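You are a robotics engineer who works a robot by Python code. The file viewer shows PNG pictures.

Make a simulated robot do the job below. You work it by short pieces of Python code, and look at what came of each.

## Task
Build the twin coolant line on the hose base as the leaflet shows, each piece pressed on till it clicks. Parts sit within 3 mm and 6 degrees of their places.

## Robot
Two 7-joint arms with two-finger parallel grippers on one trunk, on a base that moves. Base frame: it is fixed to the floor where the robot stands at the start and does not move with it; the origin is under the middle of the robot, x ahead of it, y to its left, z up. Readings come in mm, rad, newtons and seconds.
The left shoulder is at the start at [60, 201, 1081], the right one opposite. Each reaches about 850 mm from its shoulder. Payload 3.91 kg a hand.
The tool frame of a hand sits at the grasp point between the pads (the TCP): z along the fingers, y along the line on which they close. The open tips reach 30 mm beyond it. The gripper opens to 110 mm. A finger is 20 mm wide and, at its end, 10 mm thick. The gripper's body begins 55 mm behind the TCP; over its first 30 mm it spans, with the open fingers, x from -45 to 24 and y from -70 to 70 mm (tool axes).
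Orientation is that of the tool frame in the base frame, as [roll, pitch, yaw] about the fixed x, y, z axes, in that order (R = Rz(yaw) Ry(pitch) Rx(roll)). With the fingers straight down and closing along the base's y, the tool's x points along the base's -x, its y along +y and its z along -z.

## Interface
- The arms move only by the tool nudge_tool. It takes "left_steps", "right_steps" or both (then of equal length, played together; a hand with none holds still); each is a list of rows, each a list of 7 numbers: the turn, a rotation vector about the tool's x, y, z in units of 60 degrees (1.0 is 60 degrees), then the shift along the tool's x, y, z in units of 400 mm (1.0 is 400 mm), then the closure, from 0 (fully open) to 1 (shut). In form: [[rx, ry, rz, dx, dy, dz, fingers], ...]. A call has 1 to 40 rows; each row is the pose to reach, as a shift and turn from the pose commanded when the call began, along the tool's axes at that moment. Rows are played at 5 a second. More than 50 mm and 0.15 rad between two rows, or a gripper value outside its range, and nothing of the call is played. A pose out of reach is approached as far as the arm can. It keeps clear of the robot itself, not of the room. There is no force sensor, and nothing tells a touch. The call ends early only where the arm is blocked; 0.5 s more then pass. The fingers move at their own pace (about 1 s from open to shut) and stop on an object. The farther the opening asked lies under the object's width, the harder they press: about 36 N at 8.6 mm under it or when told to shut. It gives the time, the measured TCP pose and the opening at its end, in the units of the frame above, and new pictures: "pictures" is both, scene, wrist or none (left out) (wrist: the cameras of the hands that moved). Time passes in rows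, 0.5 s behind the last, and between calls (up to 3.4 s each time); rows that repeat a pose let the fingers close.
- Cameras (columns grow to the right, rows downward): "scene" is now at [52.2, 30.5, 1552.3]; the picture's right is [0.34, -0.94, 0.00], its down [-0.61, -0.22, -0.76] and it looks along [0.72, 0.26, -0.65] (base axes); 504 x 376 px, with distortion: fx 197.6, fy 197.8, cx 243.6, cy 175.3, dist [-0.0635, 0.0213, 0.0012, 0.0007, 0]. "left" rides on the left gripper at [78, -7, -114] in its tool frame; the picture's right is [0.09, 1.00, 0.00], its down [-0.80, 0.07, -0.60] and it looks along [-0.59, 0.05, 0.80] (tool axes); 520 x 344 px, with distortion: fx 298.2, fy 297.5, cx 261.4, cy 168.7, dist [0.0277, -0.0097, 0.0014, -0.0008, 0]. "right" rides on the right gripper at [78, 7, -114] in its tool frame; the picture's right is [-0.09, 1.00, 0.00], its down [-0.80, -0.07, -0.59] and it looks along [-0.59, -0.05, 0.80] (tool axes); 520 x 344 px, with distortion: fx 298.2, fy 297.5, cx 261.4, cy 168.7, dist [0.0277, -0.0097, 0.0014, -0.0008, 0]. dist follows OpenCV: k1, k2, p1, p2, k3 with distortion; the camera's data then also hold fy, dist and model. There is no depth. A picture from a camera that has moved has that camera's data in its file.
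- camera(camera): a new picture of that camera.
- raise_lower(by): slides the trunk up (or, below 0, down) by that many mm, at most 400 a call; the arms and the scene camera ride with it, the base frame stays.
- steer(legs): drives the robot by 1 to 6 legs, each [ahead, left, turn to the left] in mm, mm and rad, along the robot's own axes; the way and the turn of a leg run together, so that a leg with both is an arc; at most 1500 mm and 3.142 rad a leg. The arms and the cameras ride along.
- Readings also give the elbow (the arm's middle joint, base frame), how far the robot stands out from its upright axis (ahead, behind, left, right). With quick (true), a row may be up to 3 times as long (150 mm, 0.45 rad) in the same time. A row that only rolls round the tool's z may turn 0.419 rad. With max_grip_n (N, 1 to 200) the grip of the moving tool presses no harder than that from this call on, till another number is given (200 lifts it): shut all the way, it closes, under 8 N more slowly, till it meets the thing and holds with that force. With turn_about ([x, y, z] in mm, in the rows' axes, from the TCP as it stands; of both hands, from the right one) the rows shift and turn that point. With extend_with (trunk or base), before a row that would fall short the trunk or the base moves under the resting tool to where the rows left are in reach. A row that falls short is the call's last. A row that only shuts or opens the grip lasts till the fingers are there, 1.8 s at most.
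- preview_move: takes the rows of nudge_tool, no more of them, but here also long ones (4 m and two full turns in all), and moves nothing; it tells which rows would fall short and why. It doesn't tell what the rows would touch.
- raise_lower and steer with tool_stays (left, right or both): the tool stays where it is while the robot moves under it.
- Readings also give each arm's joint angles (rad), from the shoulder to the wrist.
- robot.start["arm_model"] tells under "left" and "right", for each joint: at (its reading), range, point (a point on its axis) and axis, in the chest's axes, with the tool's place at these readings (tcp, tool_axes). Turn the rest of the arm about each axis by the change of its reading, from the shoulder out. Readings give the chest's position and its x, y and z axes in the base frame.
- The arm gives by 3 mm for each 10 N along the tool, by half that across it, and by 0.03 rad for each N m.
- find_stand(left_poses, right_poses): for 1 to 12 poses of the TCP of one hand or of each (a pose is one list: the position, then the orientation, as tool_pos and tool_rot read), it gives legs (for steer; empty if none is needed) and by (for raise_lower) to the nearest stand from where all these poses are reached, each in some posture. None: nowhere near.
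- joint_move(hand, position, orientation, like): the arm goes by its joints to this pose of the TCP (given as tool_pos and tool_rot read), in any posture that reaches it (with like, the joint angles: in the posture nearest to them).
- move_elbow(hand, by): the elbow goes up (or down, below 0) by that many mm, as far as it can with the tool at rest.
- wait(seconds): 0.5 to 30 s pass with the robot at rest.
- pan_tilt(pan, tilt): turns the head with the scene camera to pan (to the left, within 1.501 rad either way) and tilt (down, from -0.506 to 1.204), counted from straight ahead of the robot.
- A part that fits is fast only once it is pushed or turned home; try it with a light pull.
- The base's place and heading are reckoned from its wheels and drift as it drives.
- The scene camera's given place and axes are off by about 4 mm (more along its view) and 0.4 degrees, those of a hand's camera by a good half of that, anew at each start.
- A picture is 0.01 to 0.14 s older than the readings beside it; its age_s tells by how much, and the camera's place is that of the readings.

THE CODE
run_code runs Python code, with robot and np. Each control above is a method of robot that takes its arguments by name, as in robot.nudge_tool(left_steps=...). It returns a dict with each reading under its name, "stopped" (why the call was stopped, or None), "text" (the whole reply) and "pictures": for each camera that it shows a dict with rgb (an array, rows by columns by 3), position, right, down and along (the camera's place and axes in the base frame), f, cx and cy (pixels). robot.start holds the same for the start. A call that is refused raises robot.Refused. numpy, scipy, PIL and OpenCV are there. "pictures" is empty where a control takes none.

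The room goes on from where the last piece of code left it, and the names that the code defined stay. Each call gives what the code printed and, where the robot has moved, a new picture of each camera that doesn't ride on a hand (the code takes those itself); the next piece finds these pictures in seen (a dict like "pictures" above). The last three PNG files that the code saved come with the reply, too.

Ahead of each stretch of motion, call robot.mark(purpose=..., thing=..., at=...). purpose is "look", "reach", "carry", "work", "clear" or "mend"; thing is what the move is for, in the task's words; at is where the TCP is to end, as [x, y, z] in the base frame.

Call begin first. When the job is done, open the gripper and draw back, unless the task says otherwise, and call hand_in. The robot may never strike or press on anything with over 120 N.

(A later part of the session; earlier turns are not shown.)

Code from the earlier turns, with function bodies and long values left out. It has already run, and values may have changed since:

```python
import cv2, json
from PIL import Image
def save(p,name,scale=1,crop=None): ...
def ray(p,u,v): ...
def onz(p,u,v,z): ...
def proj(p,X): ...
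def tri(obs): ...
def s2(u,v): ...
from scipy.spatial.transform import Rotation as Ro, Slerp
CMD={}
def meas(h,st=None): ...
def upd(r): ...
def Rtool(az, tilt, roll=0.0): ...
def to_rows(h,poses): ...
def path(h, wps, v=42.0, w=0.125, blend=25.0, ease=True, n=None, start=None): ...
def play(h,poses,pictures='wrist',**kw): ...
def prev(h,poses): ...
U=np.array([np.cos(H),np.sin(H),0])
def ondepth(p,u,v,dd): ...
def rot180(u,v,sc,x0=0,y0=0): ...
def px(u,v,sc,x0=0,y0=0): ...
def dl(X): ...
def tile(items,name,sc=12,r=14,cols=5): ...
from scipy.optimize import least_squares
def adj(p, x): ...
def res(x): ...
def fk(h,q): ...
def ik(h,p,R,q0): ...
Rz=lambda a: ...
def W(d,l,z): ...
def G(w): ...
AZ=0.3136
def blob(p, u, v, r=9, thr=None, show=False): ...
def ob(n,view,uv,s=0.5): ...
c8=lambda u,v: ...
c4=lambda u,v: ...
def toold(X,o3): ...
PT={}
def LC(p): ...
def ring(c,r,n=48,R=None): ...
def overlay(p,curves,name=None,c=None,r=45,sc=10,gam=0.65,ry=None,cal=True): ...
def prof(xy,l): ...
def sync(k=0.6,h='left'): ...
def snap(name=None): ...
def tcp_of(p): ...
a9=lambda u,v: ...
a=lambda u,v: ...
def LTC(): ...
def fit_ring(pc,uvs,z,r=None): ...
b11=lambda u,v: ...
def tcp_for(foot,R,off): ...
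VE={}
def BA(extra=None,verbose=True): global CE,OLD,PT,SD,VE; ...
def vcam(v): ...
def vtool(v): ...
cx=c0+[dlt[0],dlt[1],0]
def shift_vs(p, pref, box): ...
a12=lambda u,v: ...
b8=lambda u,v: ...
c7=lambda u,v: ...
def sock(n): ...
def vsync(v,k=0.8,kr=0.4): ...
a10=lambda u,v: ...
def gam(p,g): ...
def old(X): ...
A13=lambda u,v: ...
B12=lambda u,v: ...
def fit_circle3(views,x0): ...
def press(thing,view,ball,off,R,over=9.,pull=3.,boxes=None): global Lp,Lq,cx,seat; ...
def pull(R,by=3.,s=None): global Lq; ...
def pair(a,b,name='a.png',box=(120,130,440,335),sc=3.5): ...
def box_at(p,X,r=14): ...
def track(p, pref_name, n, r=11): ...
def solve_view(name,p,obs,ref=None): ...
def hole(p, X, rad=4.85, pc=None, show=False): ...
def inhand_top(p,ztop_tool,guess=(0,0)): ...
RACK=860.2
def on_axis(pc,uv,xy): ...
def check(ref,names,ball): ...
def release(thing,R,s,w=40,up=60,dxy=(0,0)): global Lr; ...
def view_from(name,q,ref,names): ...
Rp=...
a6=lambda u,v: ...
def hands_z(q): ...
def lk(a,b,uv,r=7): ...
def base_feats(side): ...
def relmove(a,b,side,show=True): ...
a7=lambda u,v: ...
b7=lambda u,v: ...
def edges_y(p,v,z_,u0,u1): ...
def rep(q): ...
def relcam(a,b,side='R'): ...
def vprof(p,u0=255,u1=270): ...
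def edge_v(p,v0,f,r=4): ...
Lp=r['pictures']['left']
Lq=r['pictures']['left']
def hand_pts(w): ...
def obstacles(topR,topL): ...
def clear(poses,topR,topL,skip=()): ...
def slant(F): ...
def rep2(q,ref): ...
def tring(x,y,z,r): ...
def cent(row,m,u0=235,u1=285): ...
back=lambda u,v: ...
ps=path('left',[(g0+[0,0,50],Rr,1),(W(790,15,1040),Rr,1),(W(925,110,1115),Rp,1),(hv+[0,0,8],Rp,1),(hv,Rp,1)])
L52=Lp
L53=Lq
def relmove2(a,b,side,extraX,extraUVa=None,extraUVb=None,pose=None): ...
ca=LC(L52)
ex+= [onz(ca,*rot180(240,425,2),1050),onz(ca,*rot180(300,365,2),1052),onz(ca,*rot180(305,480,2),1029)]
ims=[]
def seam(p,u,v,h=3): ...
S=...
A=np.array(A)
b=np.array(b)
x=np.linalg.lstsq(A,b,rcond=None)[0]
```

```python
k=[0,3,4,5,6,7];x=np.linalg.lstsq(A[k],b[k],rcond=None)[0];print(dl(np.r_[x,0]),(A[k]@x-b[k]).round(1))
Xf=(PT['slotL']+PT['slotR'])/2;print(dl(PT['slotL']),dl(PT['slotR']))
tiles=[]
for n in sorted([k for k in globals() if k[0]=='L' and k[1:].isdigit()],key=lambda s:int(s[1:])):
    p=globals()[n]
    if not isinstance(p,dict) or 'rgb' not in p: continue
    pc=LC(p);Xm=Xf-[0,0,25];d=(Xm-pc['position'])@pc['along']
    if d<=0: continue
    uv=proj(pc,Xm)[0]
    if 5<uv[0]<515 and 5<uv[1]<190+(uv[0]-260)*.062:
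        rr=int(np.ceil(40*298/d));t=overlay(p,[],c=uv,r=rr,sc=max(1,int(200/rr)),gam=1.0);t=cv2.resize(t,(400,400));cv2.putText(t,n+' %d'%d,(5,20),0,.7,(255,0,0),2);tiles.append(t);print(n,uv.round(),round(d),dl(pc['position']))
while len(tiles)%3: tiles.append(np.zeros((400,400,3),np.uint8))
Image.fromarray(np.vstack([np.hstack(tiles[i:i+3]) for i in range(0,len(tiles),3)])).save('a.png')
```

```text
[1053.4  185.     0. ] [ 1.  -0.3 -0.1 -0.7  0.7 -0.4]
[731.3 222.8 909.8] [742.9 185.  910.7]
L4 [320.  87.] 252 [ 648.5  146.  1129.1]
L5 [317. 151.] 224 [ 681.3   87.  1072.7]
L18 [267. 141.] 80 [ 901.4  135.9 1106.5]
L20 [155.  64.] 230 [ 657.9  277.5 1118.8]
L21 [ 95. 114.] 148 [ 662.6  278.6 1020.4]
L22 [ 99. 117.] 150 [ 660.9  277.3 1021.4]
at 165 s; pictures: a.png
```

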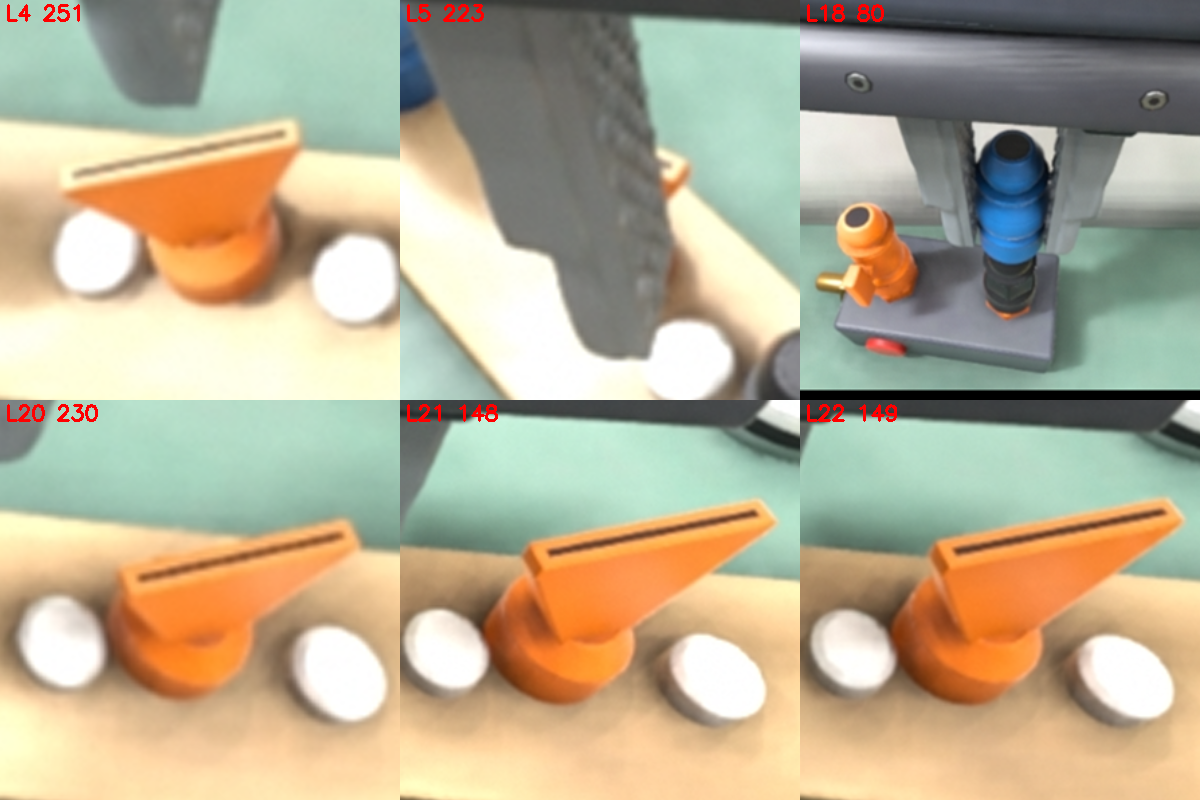

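```python
tc=LTC()
def ray(c,uv):
    X=onz(c,*uv,c['position'][2]+100);return (X-c['position'])/100
for q in [(92,262),(968,316),(0,125),(1039,248)]:
    d=ray(tc,rot180(*q,2))
    print(q,[ (tc['position']+d*(x-tc['position'][0])/d[0]).round(1) for x in (22,24)])
Xf=(PT['slotL']+PT['slotR'])/2;sl=PT['slotL']-PT['slotR'];azf=np.arctan2(sl[1],sl[0])-np.pi/2;print(Xf,azf)
Rf=Rtool(azf+0.14-np.pi/2,0)
pn_=cx-[0,0,25.6]
hf=np.r_[Xf[:2],958]
ps=path('left',[(pn_+[0,0,58],Rp,G(38)),(W(900,160,1135),Rtool(0.0,0),G(38)),(W(765,200,1050),Rf,G(38)),(hf+[0,0,22],Rf,G(38)),(hf,Rf,G(38))],start=(pn_,Rp,G(38)))
print(len(ps));clear(ps,1086,1065);clear([(np.r_[Xf[:2],894],Rf,G(38))],1086,1065);prev('left',ps)
```

```text
Traceback (most recent call last):
  File "code108", line 5, in <module>
    d=ray(tc,rot180(*q,2))
  File "code108", line 3, in ray
    X=onz(c,*uv,c['position'][2]+100);return (X-c['position'])/100
  File "code2", line 10, in onz
    o,d=ray(p,u,v); return o+d*(z-o[2])/d[2]
        ~~~^^^^^^^
TypeError: ray() takes 2 positional arguments but 3 were given
at 165 s; pictures: none, as the robot has not moved
```

```python
def ray(p,u,v):
    K=np.array([[p['f'],0,p['cx']],[0,p.get('fy',p['f']),p['cy']],[0,0,1]])
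    xy=cv2.undistortPoints(np.array([[[u,v]]],float),K,np.array(p['dist'],float))[0,0]
    d=xy[0]*np.array(p['right'])+xy[1]*np.array(p['down'])+np.array(p['along'])
    return np.array(p['position'],float),d/np.linalg.norm(d)
tc=LTC()
for q in [(92,262),(968,316),(0,125),(1039,248)]:
    o,d=ray(tc,*rot180(*q,2))
    print(q,[(o+d*(x-o[0])/d[0]).round(1) for x in (22,24)])
Xf=(PT['slotL']+PT['slotR'])/2;sl=PT['slotL']-PT['slotR'];azf=np.arctan2(sl[1],sl[0])-np.pi/2;print(Xf,azf)
Rf=Rtool(azf+0.14-np.pi/2,0)
pn_=cx-[0,0,25.6]
hf=np.r_[Xf[:2],958]
ps=path('left',[(pn_+[0,0,58],Rp,G(38)),(W(900,160,1135),Rtool(0.0,0),G(38)),(W(765,200,1050),Rf,G(38)),(hf+[0,0,22],Rf,G(38)),(hf,Rf,G(38))],start=(pn_,Rp,G(38)))
print(len(ps));clear(ps,1086,1065);clear([(np.r_[Xf[:2],894],Rf,G(38))],1086,1065);q=prev('left',ps)
```

```text
(92, 262) [array([ 22. ,  54.7, -53.4]), array([ 24. ,  52.4, -55.6])]
(968, 316) [array([ 22. , -56. , -53.8]), array([ 24. , -54.1, -56. ])]
(0, 125) [array([ 22. ,  52.6, -73.5]), array([ 24. ,  50.4, -74.9])]
(1039, 248) [array([ 22. , -56.6, -65. ]), array([ 24. , -54.6, -66.7])]
[641.84890197 415.88406275 910.26818296] 0.6043494779133773
15
[((5.8, 0), ('f+', 'R')), ((6.1, 1), ('f-', 'R')), ((13.1, 0), ('f+', 'L')), ((24.6, 0), ('wrist', 'wall')), ((28.2, 0), ('body', 'wall'))]
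[((14.0, 0), ('f+', 'bench')), ((14.0, 0), ('f-', 'bench'))]
every row is in reach
at 165 s; pictures: scene
```

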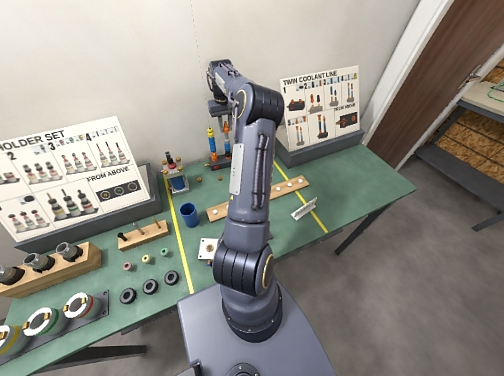

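```python
pn=release('round nozzle',Rp,25.6,w=38,up=58);L54=Lr
ps=path('left',[(pn+[0,0,62],Rp,G(38)),(W(900,160,1138),Rtool(0.0,0),G(38)),(W(765,200,1050),Rf,G(38)),(hf+[0,0,22],Rf,G(38)),(hf,Rf,G(38))])
clear(ps,1086,1065)
robot.mark(purpose='reach',thing='flat nozzle',at=[*Xf[:2].round().tolist(),894])
r=play('left',ps+[ps[-1]]);L55=r['pictures']['left'];print(r['left_joint angles'])
save(gam(L54,0.9),'a.png',2);save(gam(L55,1.2),'b.png',2)
pt,Rt=tcp_of(L55);print(pt)
overlay(L55,[np.array([PT['slotL'],PT['slotR']])]+prof(Xf[:2],[(RACK,13),(RACK+12.5,13)]),'c.png',r=50,sc=9,gam=1.2)
```

```text
left t 165.9 stopped None pos [ 887.2  422.6 1075. ] err [-0.7  1.   1.6] rot err [-0.002   0.0016 -0.0004] w 37.8
[((5.8, 0), ('f+', 'R')), ((6.2, 1), ('f-', 'R')), ((13.2, 0), ('f+', 'L')), ((24.6, 0), ('wrist', 'wall')), ((28.2, 0), ('body', 'wall'))]
left t 169.6 stopped None pos [641.3 416.5 956. ] err [-0.5  0.6 -2. ] rot err [-0.004  -0.0015  0.0049] w 37.8
[0.141, -0.073, -1.058, 2.157, -0.279, 0.707, -0.579]
[642.8683444  415.93665655 955.29875306]
at 170 s; pictures: scene, a.png, b.png, c.png
```

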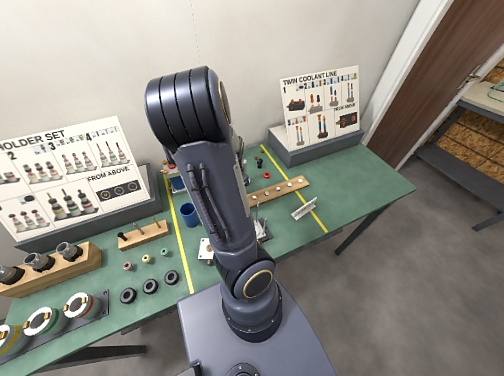

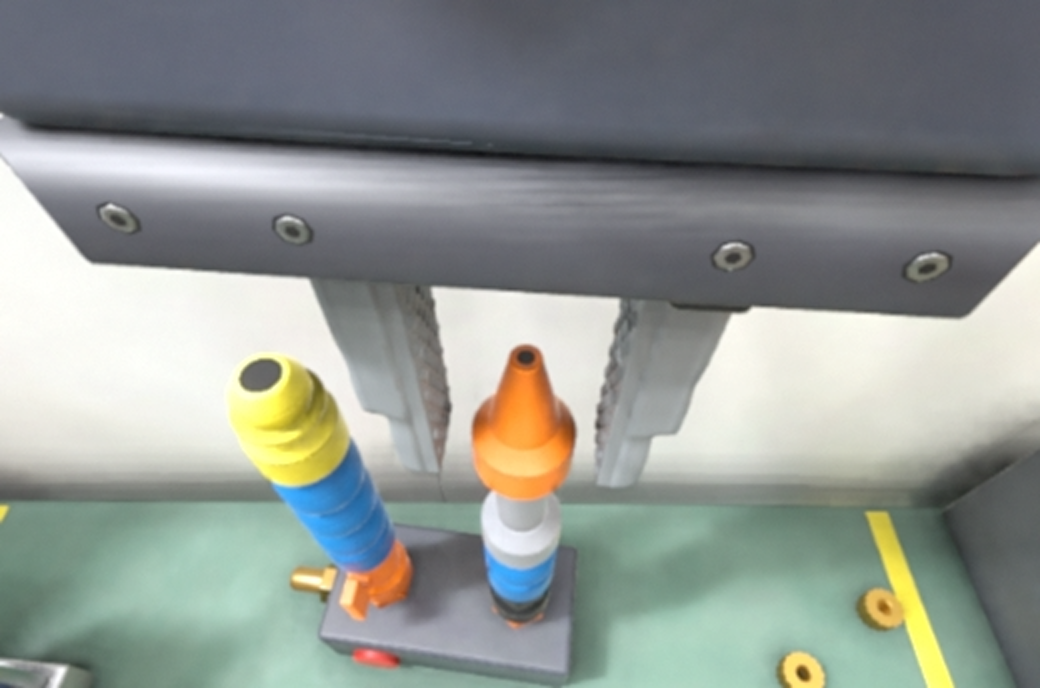

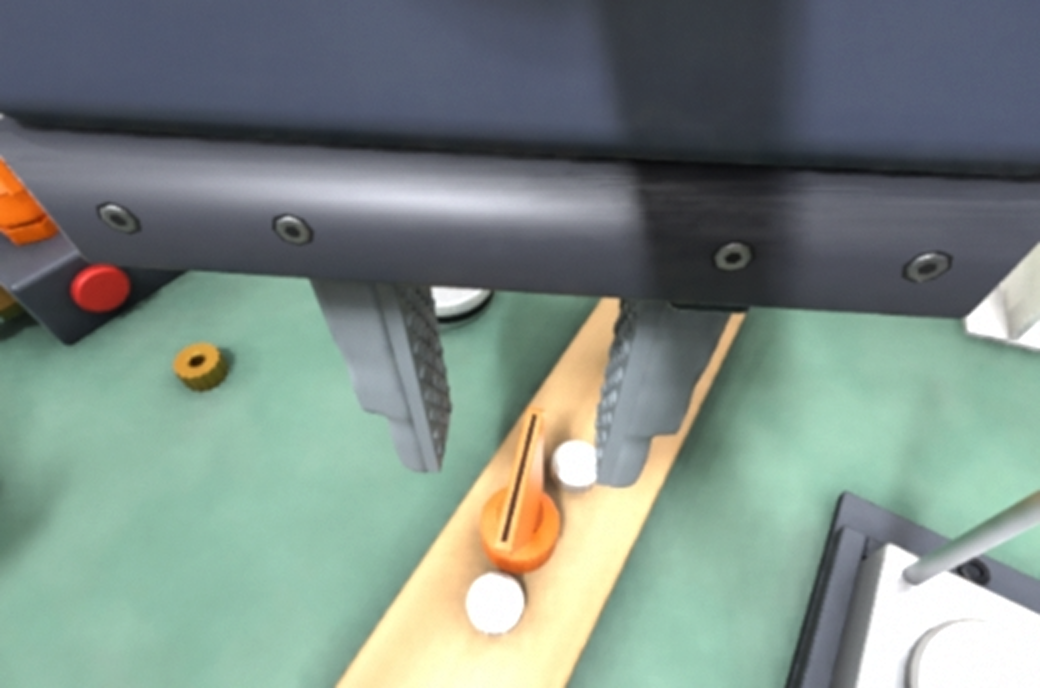

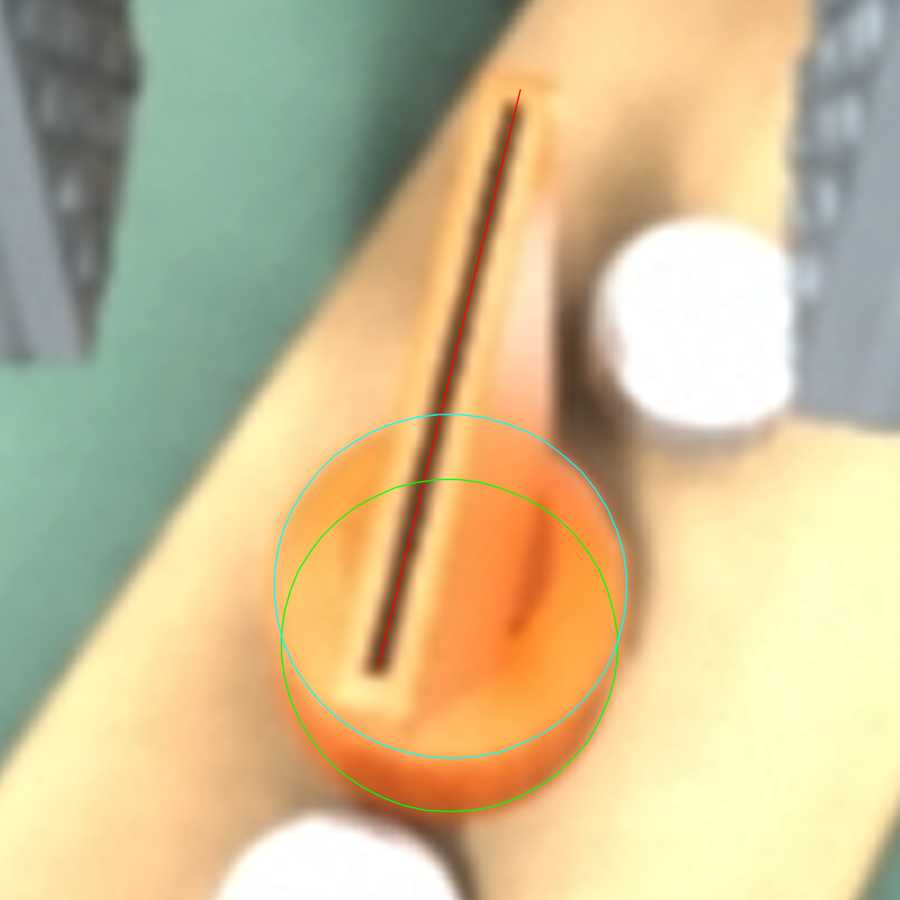

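```python
pc=LC(L55);al=np.vstack([proj(pc,q) for q in [np.array([PT['slotL'],PT['slotR']])]+prof(Xf[:2],[(RACK,13),(RACK+12.5,13)])]);cc=(al.min(0)+al.max(0))/2
back=lambda u,v:(cc[0]+50-u/9,cc[1]+50-v/9)
e1=onz(pc,*back(515,101),910.2);e2=onz(pc,*back(376,675),910.2);Xm=(e1+e2)/2
print('centre rel',Xm-pt,'len',np.linalg.norm(e1-e2),'az',np.arctan2(*(e2-e1)[[1,0]])-np.pi/2)
gp=np.r_[CMD['left'][0][:2]+0.7*(Xm-pt)[:2],894.8]
robot.mark(purpose='reach',thing='flat nozzle',at=gp.round().tolist())
ps=path('left',[(gp,Rf,G(36))],v=22.)
r=play('left',ps+[(gp,Rf,G(36)),(gp,Rf,1)]);L56=r['pictures']['left']
pt,Rt=tcp_of(L56);print(pt)
zt=(pt[2]+meas('left')[0][2])/2;ft=zt-RACK;print(ft)
sd=np.array([np.cos(.14),np.sin(.14),0])
def tl(a,b): return np.array([a,b])@Rt.T+pt
overlay(L56,[tring(0,-.4,ft,13),tring(0,-.4,ft-12.5,13),tl([0,-.4,ft-50]+sd*19.7,[0,-.4,ft-50]-sd*19.7)],'a.png',c=(260,140),r=60,sc=8,gam=1.0)
```

```text
centre rel [ -1.33380735   0.56083945 -45.09875306] len 39.53095176380757 az 0.6107252645362551
left t 171.6 stopped None pos [644.  416.6 894.6] err [ 3.1  0.3 -0.2] rot err [-0.0018  0.0005  0.0039] w 25.1
[642.88553148 416.09735246 895.4354886 ]
34.817744301038374
at 172 s; pictures: scene, a.png
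```

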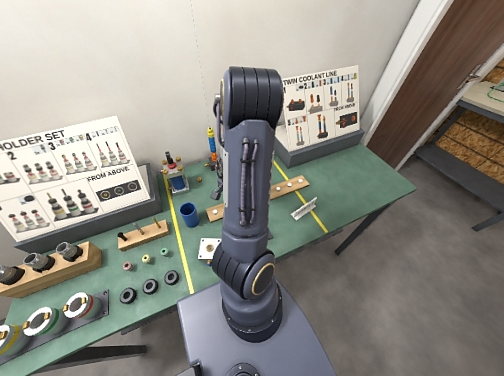

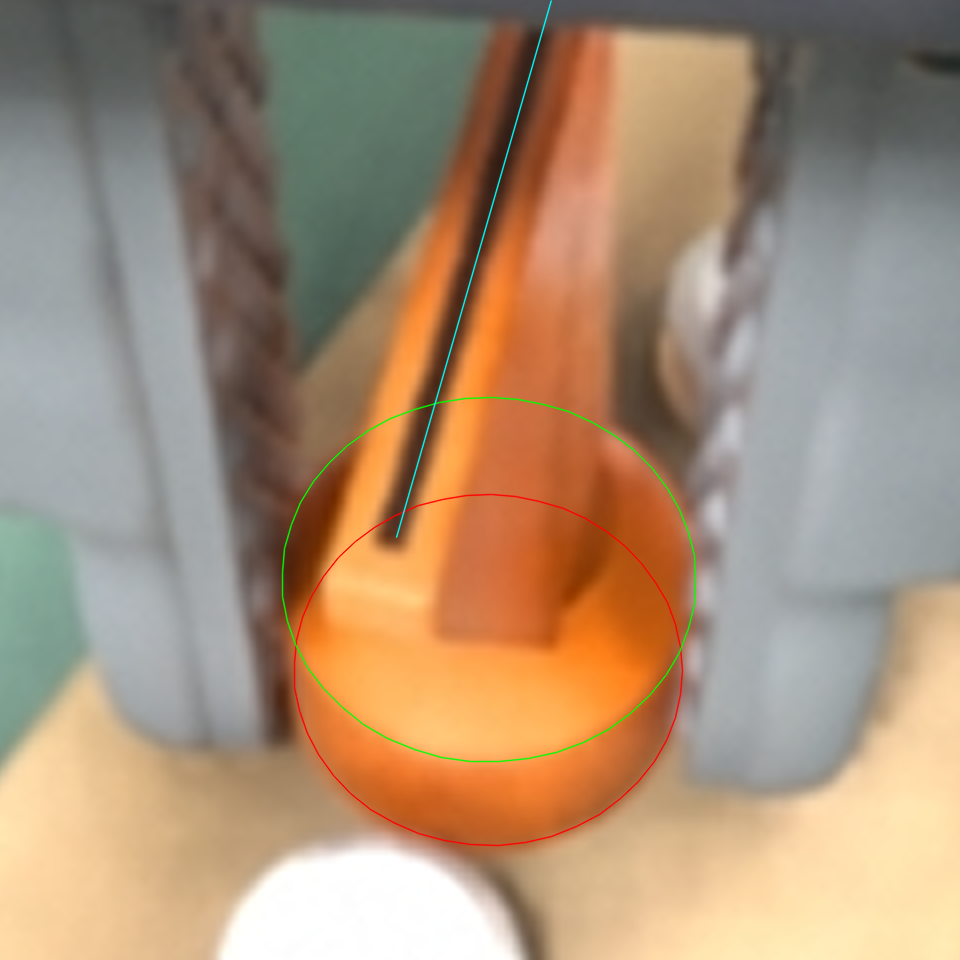

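```python
off=np.array([0.4,-0.3,34.8])
lw=np.array([-np.sin(AZ),np.cos(AZ),0])
Rq=Ro.from_rotvec(-lw*0.015).as_matrix()@Rtool(0.174+0.14-np.pi/2,0)
print('flare az',np.arctan2(*(Rq@sd)[[1,0]])-np.pi/2,'up',-Rq[:,2]@U)
hv=tcp_for(PT['yellowB']+[0,0,12],Rq,off)
g0=CMD['left'][0]
ps=path('left',[(g0+[0,0,55],Rf,1),(W(800,205,1050),Rtool(-1.05,0),1),(W(925,200,1128),Rq,1),(hv+[0,0,10]-U*5,Rq,1),(hv,Rq,1)])
print(len(ps));clear(ps,1086,1065);q=prev('left',ps)
if 'every row is in reach' in q['text']:
    robot.mark(purpose='carry',thing='flat nozzle',at=hv.round().tolist())
    r=play('left',ps+[ps[-1]]);L57=r['pictures']['left']
    save(gam(L57,0.8),'a.png',2);print(r['left_joint angles'],r['trunk travel left (down, up)'],tcp_of(L57)[0],CMD['left'][0])
```

```text
flare az 0.1740155014958753 up -0.01499888283054777
12
[((6.4, 11), ('body', 'wall')), ((15.8, 11), ('f-', 'L')), ((16.2, 11), ('f+', 'L')), ((18.2, 11), ('wrist', 'wall')), ((24.4, 0), ('f+', 'bench')), ((24.4, 0), ('f-', 'bench'))]
every row is in reach
left t 174.8 stopped None pos [ 878.4  485.6 1110.1] err [ 1.6  0.6 -0.9] rot err [-0.0024 -0.0024  0.0022] w 25.1
[0.822, 0.518, -1.089, 0.915, 0.525, 1.56, -1.648] [-525.0, 65.0] [ 877.21616272  486.32315258 1110.99209055] [ 876.83114671  484.96117908 1111.0005873 ]
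at 175 s; pictures: scene, a.png
```

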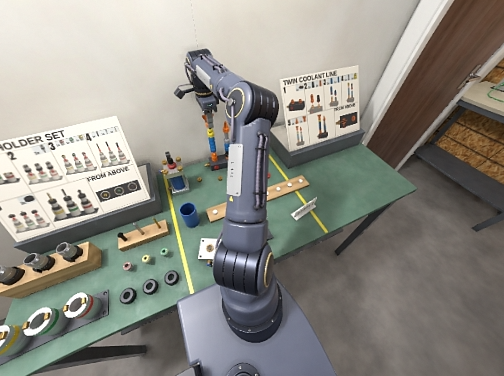

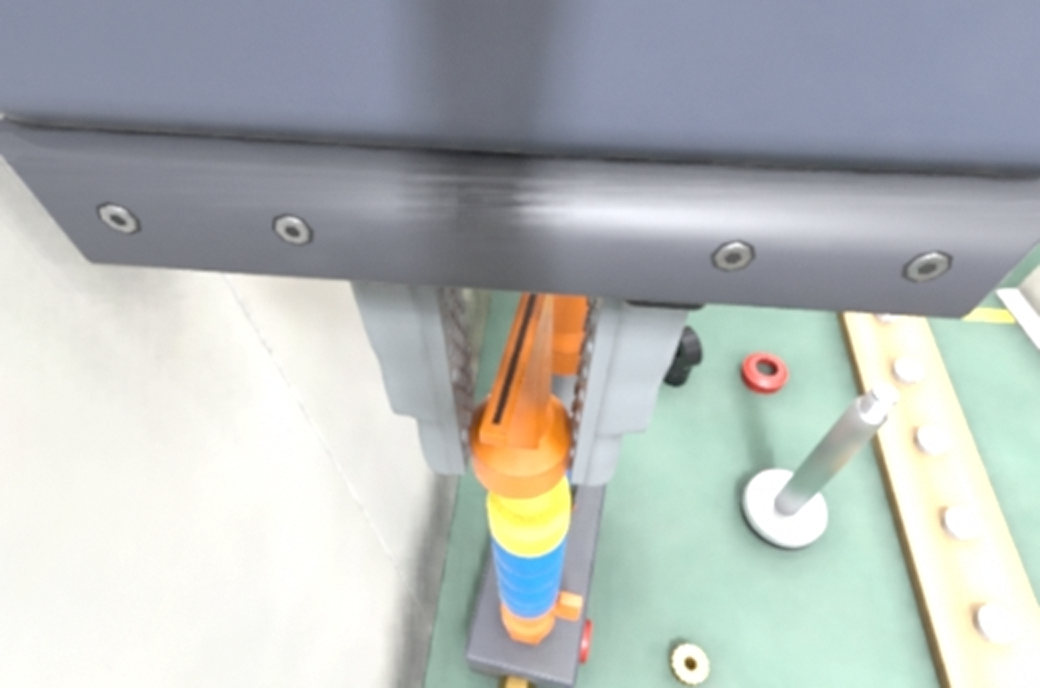

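```python
pt,Rt=tcp_of(L57);pc=LC(L57);xy=PT['yellowB'][:2]
def tl(a,b): return np.array([a,b])@Rt.T+pt
cur=prof(xy,[(1064.2-13,11.5),(1064.2-35.5,13),(947,13)])+[tring(off[0],off[1],off[2],13),tl([.4,-.3,off[2]-50]+sd*19.7,[.4,-.3,off[2]-50]-sd*19.7),np.array([PT[n] for n in ['cFR','cFL','cRL','cRR']])]
overlay(L57,cur,'a.png',c=(255,100),r=60,ry=100,sc=6,gam=1.2)
overlay(L57,[],'b.png',c=(255,50),r=50,ry=50,sc=10,gam=1.2)
overlay(L57,cur[:1]+cur[3:5],'c.png',c=(255,140),r=45,ry=62,sc=9,gam=1.3)
print('slip',shift_vs(L57,L56,(250,125,285,185)))
```

```text
slip [-0.01 -0.2 ]
at 175 s; pictures: a.png, b.png, c.png
```

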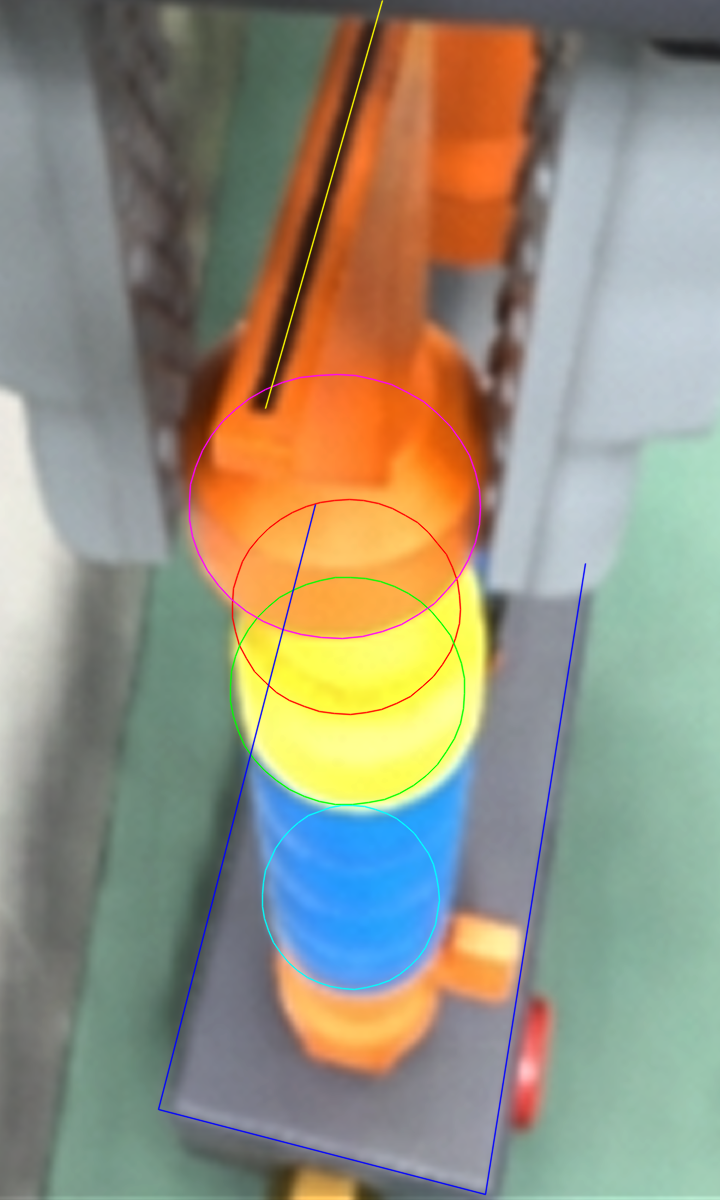

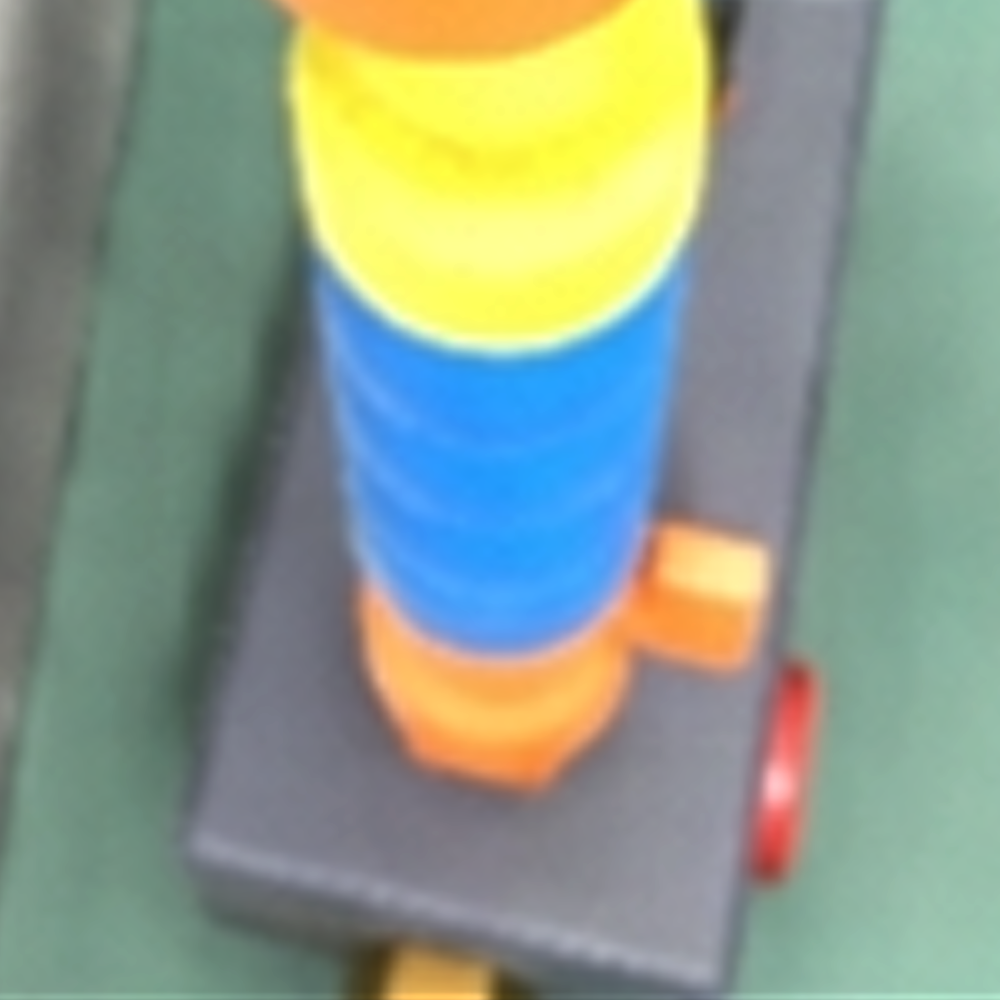

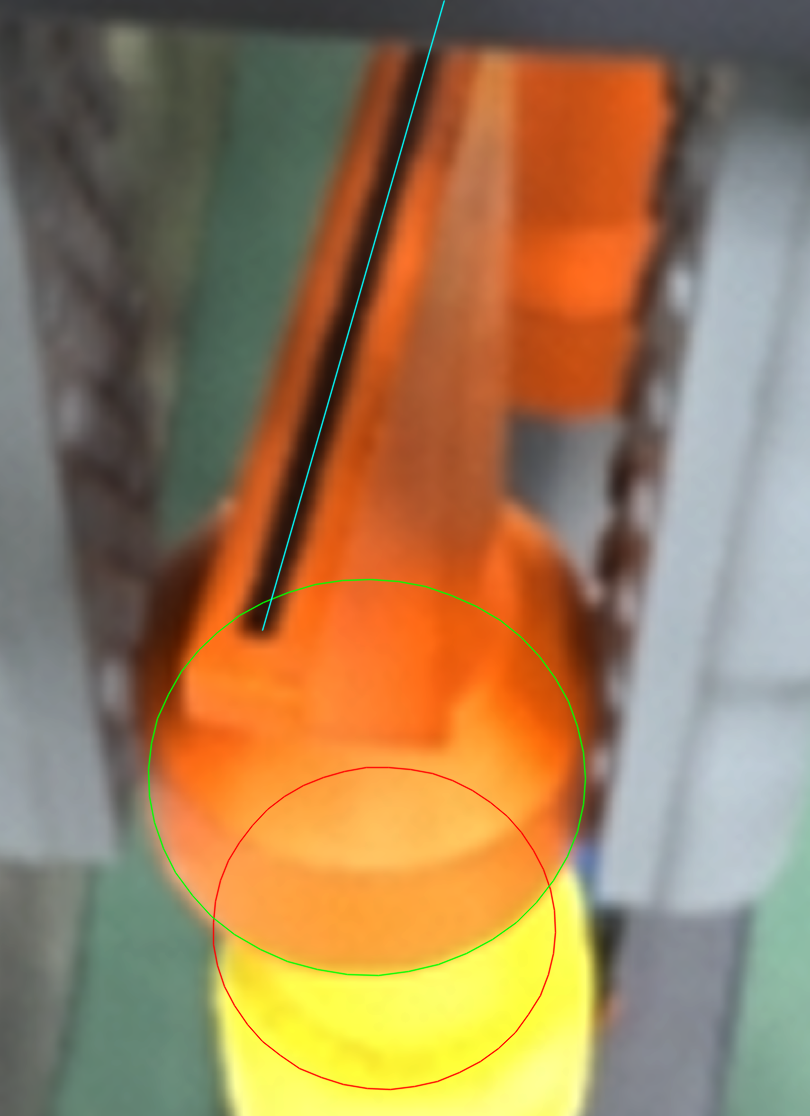

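```python
PT['yFoot']=np.r_[xy,1064.2-35.5];PT['bFoot']=np.r_[xy,947.]
bb=lambda u,v:np.array([305-u/10,100-v/10])
obs={'cRL':bb(190,846),'cFL':bb(722,975),'yFoot':proj(pc,PT['yFoot'])[0]+[-1.75,-0.6],'bFoot':proj(pc,PT['bFoot'])[0]+[-1.2,-0.4]}
p_,R_=solve_view('L57',L57,obs);print(p_,'foot',p_+R_@off,'ball',PT['yellowB'])
vc=vcam('L57');zb=PT['cFL'][2]
a_,b_=onz(vc,*bb(727,975),zb),onz(vc,*bb(875,0),zb);print('front edge az',np.arctan2(*(a_-b_)[[1,0]])-np.pi/2)
a_,b_=onz(vc,*bb(190,846),zb),onz(vc,*bb(318,330),zb);print('rear edge az',np.arctan2(*(a_-b_)[[1,0]])-np.pi/2)
cb=lambda u,v:np.array([300-u/9,202-v/9]);tc=LTC()
a_,b_=onz(tc,*cb(259,625),off[2]-50),onz(tc,*cb(424,60),off[2]-50);dd=a_-b_;print('flare in tool',np.arctan2(dd[1],dd[0]),a_);dw=R_@dd;print('flare az',np.arctan2(dw[1],dw[0])-np.pi/2)
d_=PT['ballL']-PT['ballR'];print('balls az',np.arctan2(d_[1],d_[0])-np.pi/2)
```

```text
L57 res [ 1.1  0.1 -0.1 -1.1 -0.1  0.5 -0.4  0.5]
[ 878.11575345  486.80736567 1111.83595387] foot [ 878.23546346  487.38704755 1077.03739588] ball [ 876.91882392  485.40999529 1064.2       ]
front edge az 0.17540828169806755
rear edge az 0.1807957982829953
flare in tool 0.14220827561288119 [ 19.67201584   2.59863599 -15.2       ]
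flare az 0.17330831248151735
balls az 0.17299108687291676
at 175 s; pictures: none, as the robot has not moved
```

```python
tr=press('flat nozzle',(np.array([878.1,486.6,1111.2]),R_),PT['yellowB'],off,Rq,over=9.0)
L58=Lp;print(tcp_of(L58)[0],CMD['left'][0]);save(gam(L58,1.0),'a.png',2)
print('slip px',shift_vs(L58,L57,(255,125,285,185)))
```

```text
trim [ -1.3   -1.77 -12.2 ] seat 23.7
left t 177.1 stopped None pos [ 876.   483.5 1086. ] err [0.5 0.3 7.7] rot err [ 0.0011 -0.0097  0.0032] w 25.1
travel 25.0 expected 23.7
[ 875.35215015  484.25440319 1086.35196521] [ 875.53026062  483.19149249 1078.2991453 ]
slip px [0.12 0.19]
at 177 s; pictures: scene, a.png
```

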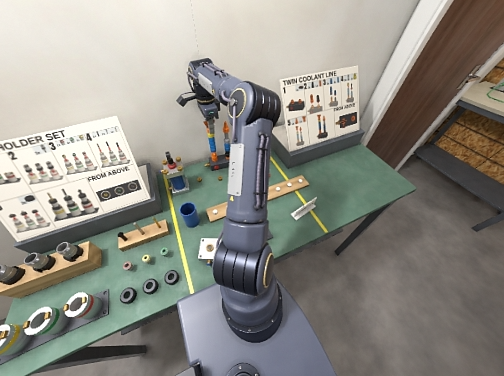

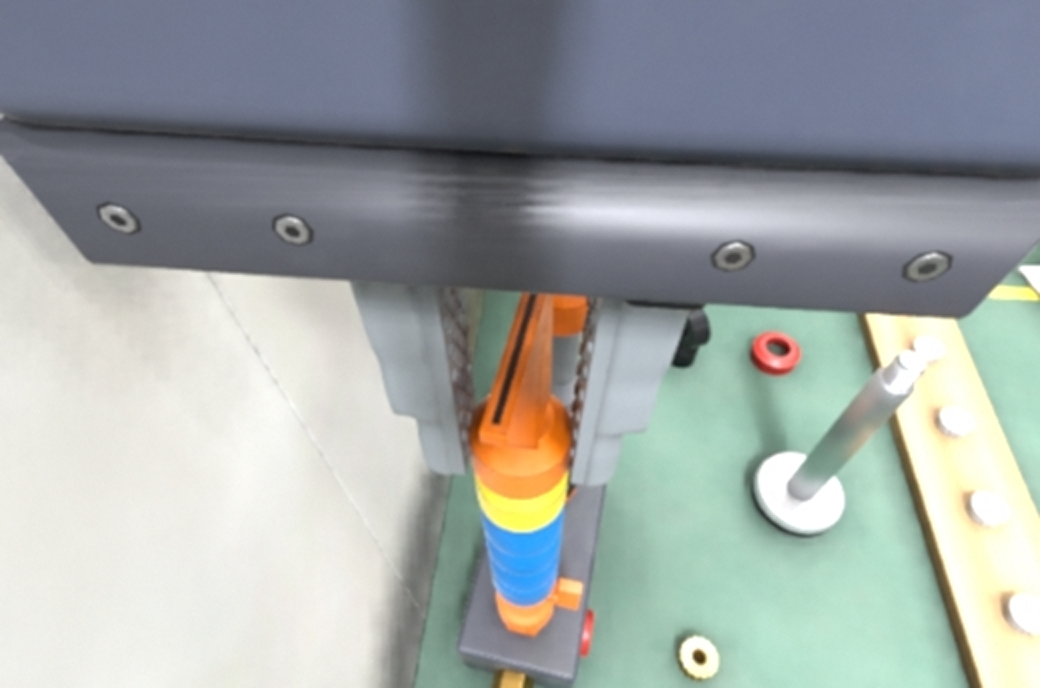

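```python
pull(Rq,by=2.3,s=24.9);L59=Lq;print(tcp_of(L59)[0])
def relmove3(a,b,pts):
    ca=LC(a);X=np.array([onz(ca,*rot180(u,v,2),z) for u,v,z in pts]);uv=proj(ca,X);uv2=lk(a,b,uv)
    f=least_squares(lambda x:np.r_[(proj(adj(ca,x),X)-uv2).ravel()/.15,x/[.03,.03,.03,8,8,8]],np.zeros(6),loss='soft_l1',x_scale=[.002]*3+[1]*3)
    def tool(c):
        t=LTC();B=np.array([c['right'],c['down'],c['along']],float).T;Bt=np.array([t['right'],t['down'],t['along']]).T;R=B@np.linalg.inv(Bt);return c['position']-R@t['position'],R
    (p0,R0),(p1,R1_)=tool(ca),tool(adj(ca,f.x))
    print('moved',(p1-p0).round(2),'turn',Ro.from_matrix(R1_@R0.T).as_rotvec().round(4),'res',(f.fun[:-6]*.15).round(1));return p1-p0
zb=PT['cFL'][2]
pts=[(460,650,zb),(575,672,zb),(586,632,868),(570,594,942),(699,657,856),(776,352,856),(905,362,985),(800,485,862),(760,490,858),(800,530,852),(956,420,866),(988,507,866),(1020,610,866),(685,358,855),(525,632,890),(568,332,1042)]
d=relmove3(L58,L59,pts);print('slip',shift_vs(L59,L58,(255,125,285,185)))
save(gam(L59,1.0),'a.png',2)
```

```text
left t 178.2 stopped None pos [ 876.4  483.6 1086. ] err [ 0.9  0.4 -2.4] rot err [-0.002  -0.0034  0.0032] w 25.1
[ 876.52578024  485.69739394 1085.8430937 ]
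moved [ 0.13 -0.02  0.23] turn [-0.0018  0.006   0.0014] res [-0.1  0.2 -0.1 -0.1 -0.   0.1  0.2 -0.  -0.  -0.  -0.3 -0.  -0.1  0.2
 -0.2 -0.2 -0.1  0.2  0.2 -0.   0.2 -0.3  1.3  1.1 -0.1 -0.1  0.3  0.
  0.1 -0.   0.1 -0.1]
slip [0.01 0.01]
at 178 s; pictures: scene, a.png
```

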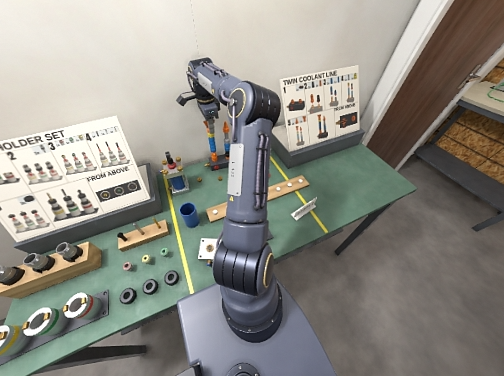

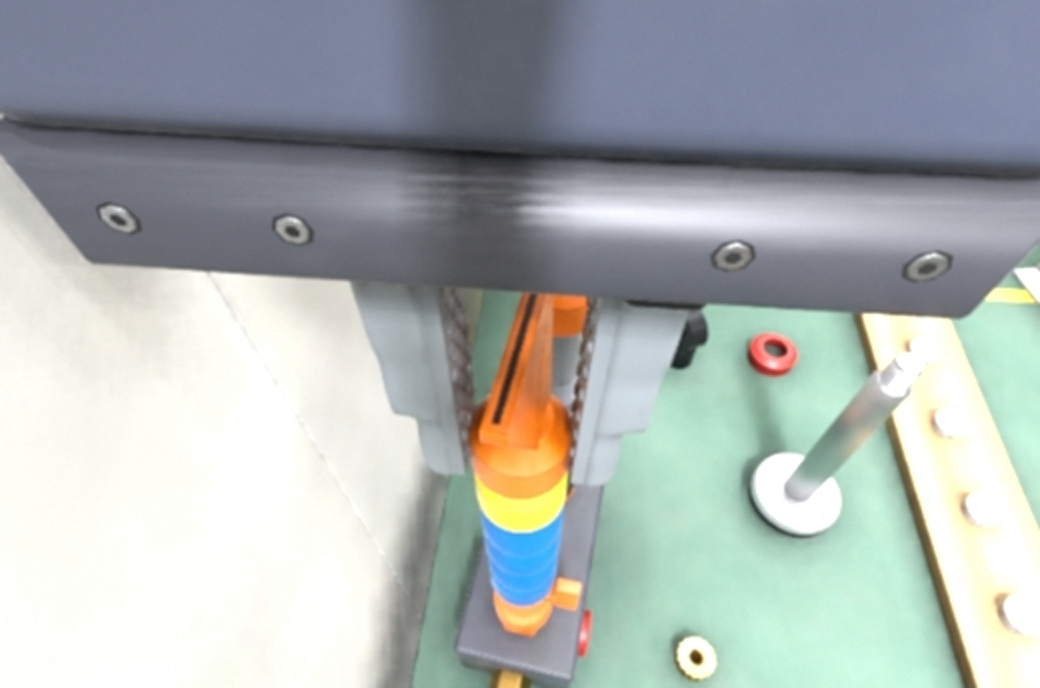

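```python
aze=-0.25;Re=Rtool(aze,0.47)
mid=(PT['ballL']+PT['ballR'])/2
pe=np.r_[mid[:2]-205*np.array([np.cos(aze),np.sin(aze)]),1175]
pn_=cx-[0,0,24.9]+[0.7,0.7,0]
ps=path('left',[(pn_+[0,0,66],Rq,G(42)),(W(905,215,1165),Rtool(-0.95,0.12),G(60)),(pe,Re,G(80))],start=(pn_,Rq,G(42)))
print(len(ps),dl(pe));clear(ps,1086,1102);q=prev('left',ps)
print([np.round(np.r_[dl(p)[:2]-dl(PT['ballL'])[:2],p[2]],1).tolist() for p,R,g in ps[:6]])
if 'every row is in reach' in q['text']:
    pn=release('flat nozzle',Rq,24.9,w=42,up=66,dxy=(0.7,0.7));L60=Lr
    robot.mark(purpose='clear',thing='twin coolant line',at=pe.round().tolist())
    r=play('left',ps+[ps[-1]]);L61=r['pictures']['left']
    save(gam(L60,1.0),'a.png',2);save(gam(L61,0.9),'b.png',2)
```

```text
13 [ 803.7  275.7 1175. ]
[((6.9, 0), ('f+', 'L')), ((7.3, 0), ('body', 'wall')), ((8.7, 0), ('f-', 'L')), ((19.1, 1), ('wrist', 'wall')), ((29.6, 1), ('f+', 'wall'))]
every row is in reach
[[-1.1, -1.3, 1096.1], [-1.1, -1.3, 1125.9], [-11.8, 1.1, 1152.1], [-38.0, 6.8, 1158.4], [-65.1, 12.8, 1162.9], [-85.9, 20.6, 1165.9]]
left t 179.3 stopped None pos [ 877.   483.8 1083.5] err [ 0.8 -0.1 -2.6] rot err [-0.0011 -0.0031  0.0012] w 42.2
left t 183.0 stopped None pos [ 685.2  506.1 1172.9] err [ 1.4  1.7 -2.1] rot err [-0.001  -0.0018 -0.0049] w 79.9
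at 183 s; pictures: scene, a.png, b.png
```

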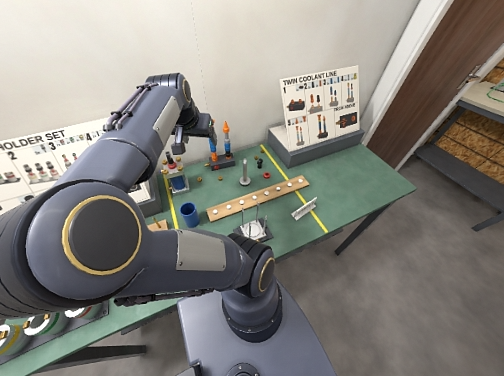

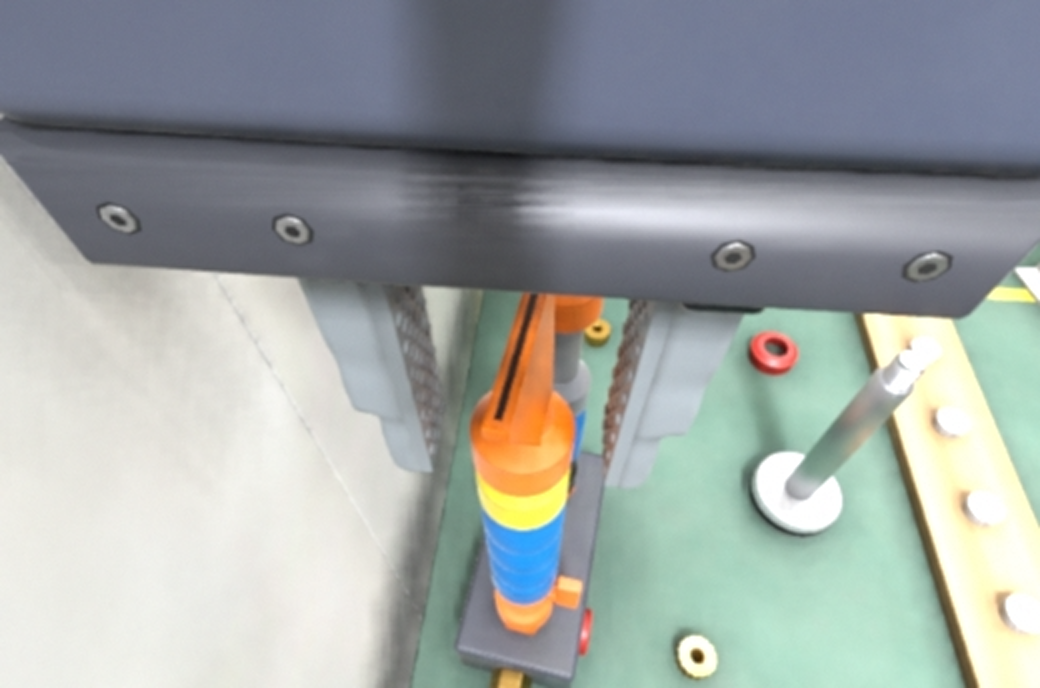

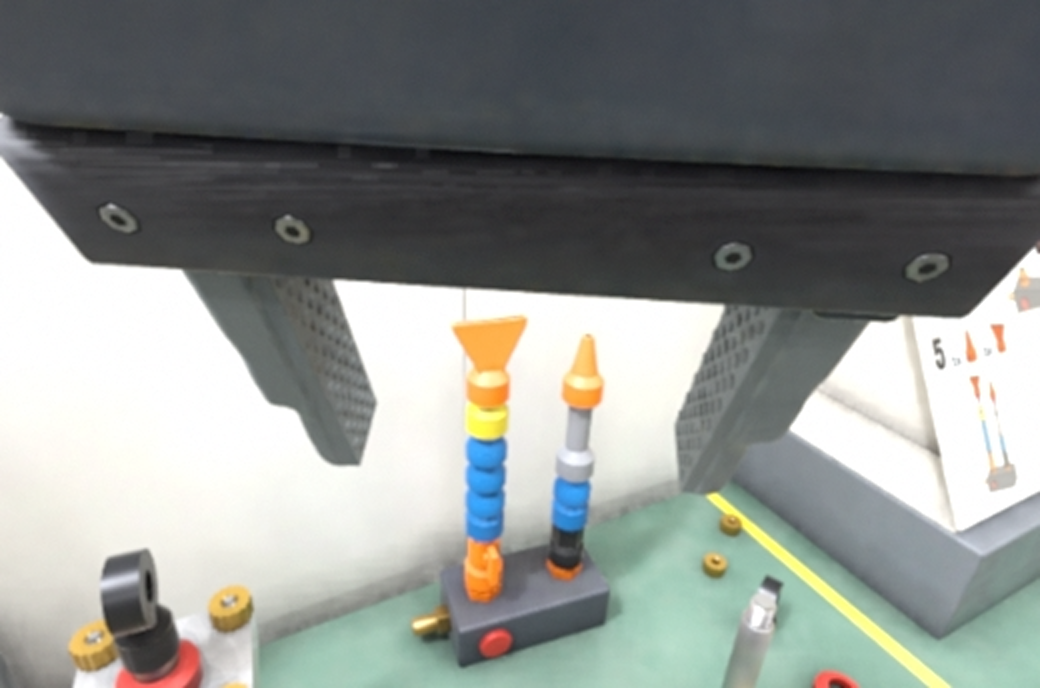

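```python
pc=LC(L61);l_=np.array([-np.sin(.174),np.cos(.174),0])
top=np.r_[PT['ballL'][:2],1101.6]
cur=[np.array([np.r_[PT['ballL'][:2],890],top]),np.array([np.r_[PT['ballR'][:2],890],np.r_[PT['ballR'][:2],1085]]),np.array([top+l_*22,top-l_*22]),np.array([PT[n] for n in ['cRL','cFL','cFR','cRR']])]
t1=overlay(L61,cur,None,c=(258,100),r=60,ry=95,sc=6,gam=1.2);t2=overlay(L61,[],None,c=(258,100),r=60,ry=95,sc=6,gam=1.2)
Image.fromarray(np.hstack([t1,t2])).save('a.png')
sc_=robot.camera(camera='scene')['pictures']['scene'];save(sc_,'b.png',5,(150,55,375,250))
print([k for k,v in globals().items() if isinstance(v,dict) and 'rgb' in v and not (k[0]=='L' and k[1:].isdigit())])
```

```text
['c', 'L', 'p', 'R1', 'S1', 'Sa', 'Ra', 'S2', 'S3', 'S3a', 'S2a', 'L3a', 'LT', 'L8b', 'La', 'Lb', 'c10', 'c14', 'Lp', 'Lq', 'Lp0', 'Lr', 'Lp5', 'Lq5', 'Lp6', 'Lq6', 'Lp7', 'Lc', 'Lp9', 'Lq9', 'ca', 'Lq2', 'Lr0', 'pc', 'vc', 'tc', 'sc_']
at 183 s; pictures: a.png, b.png
```

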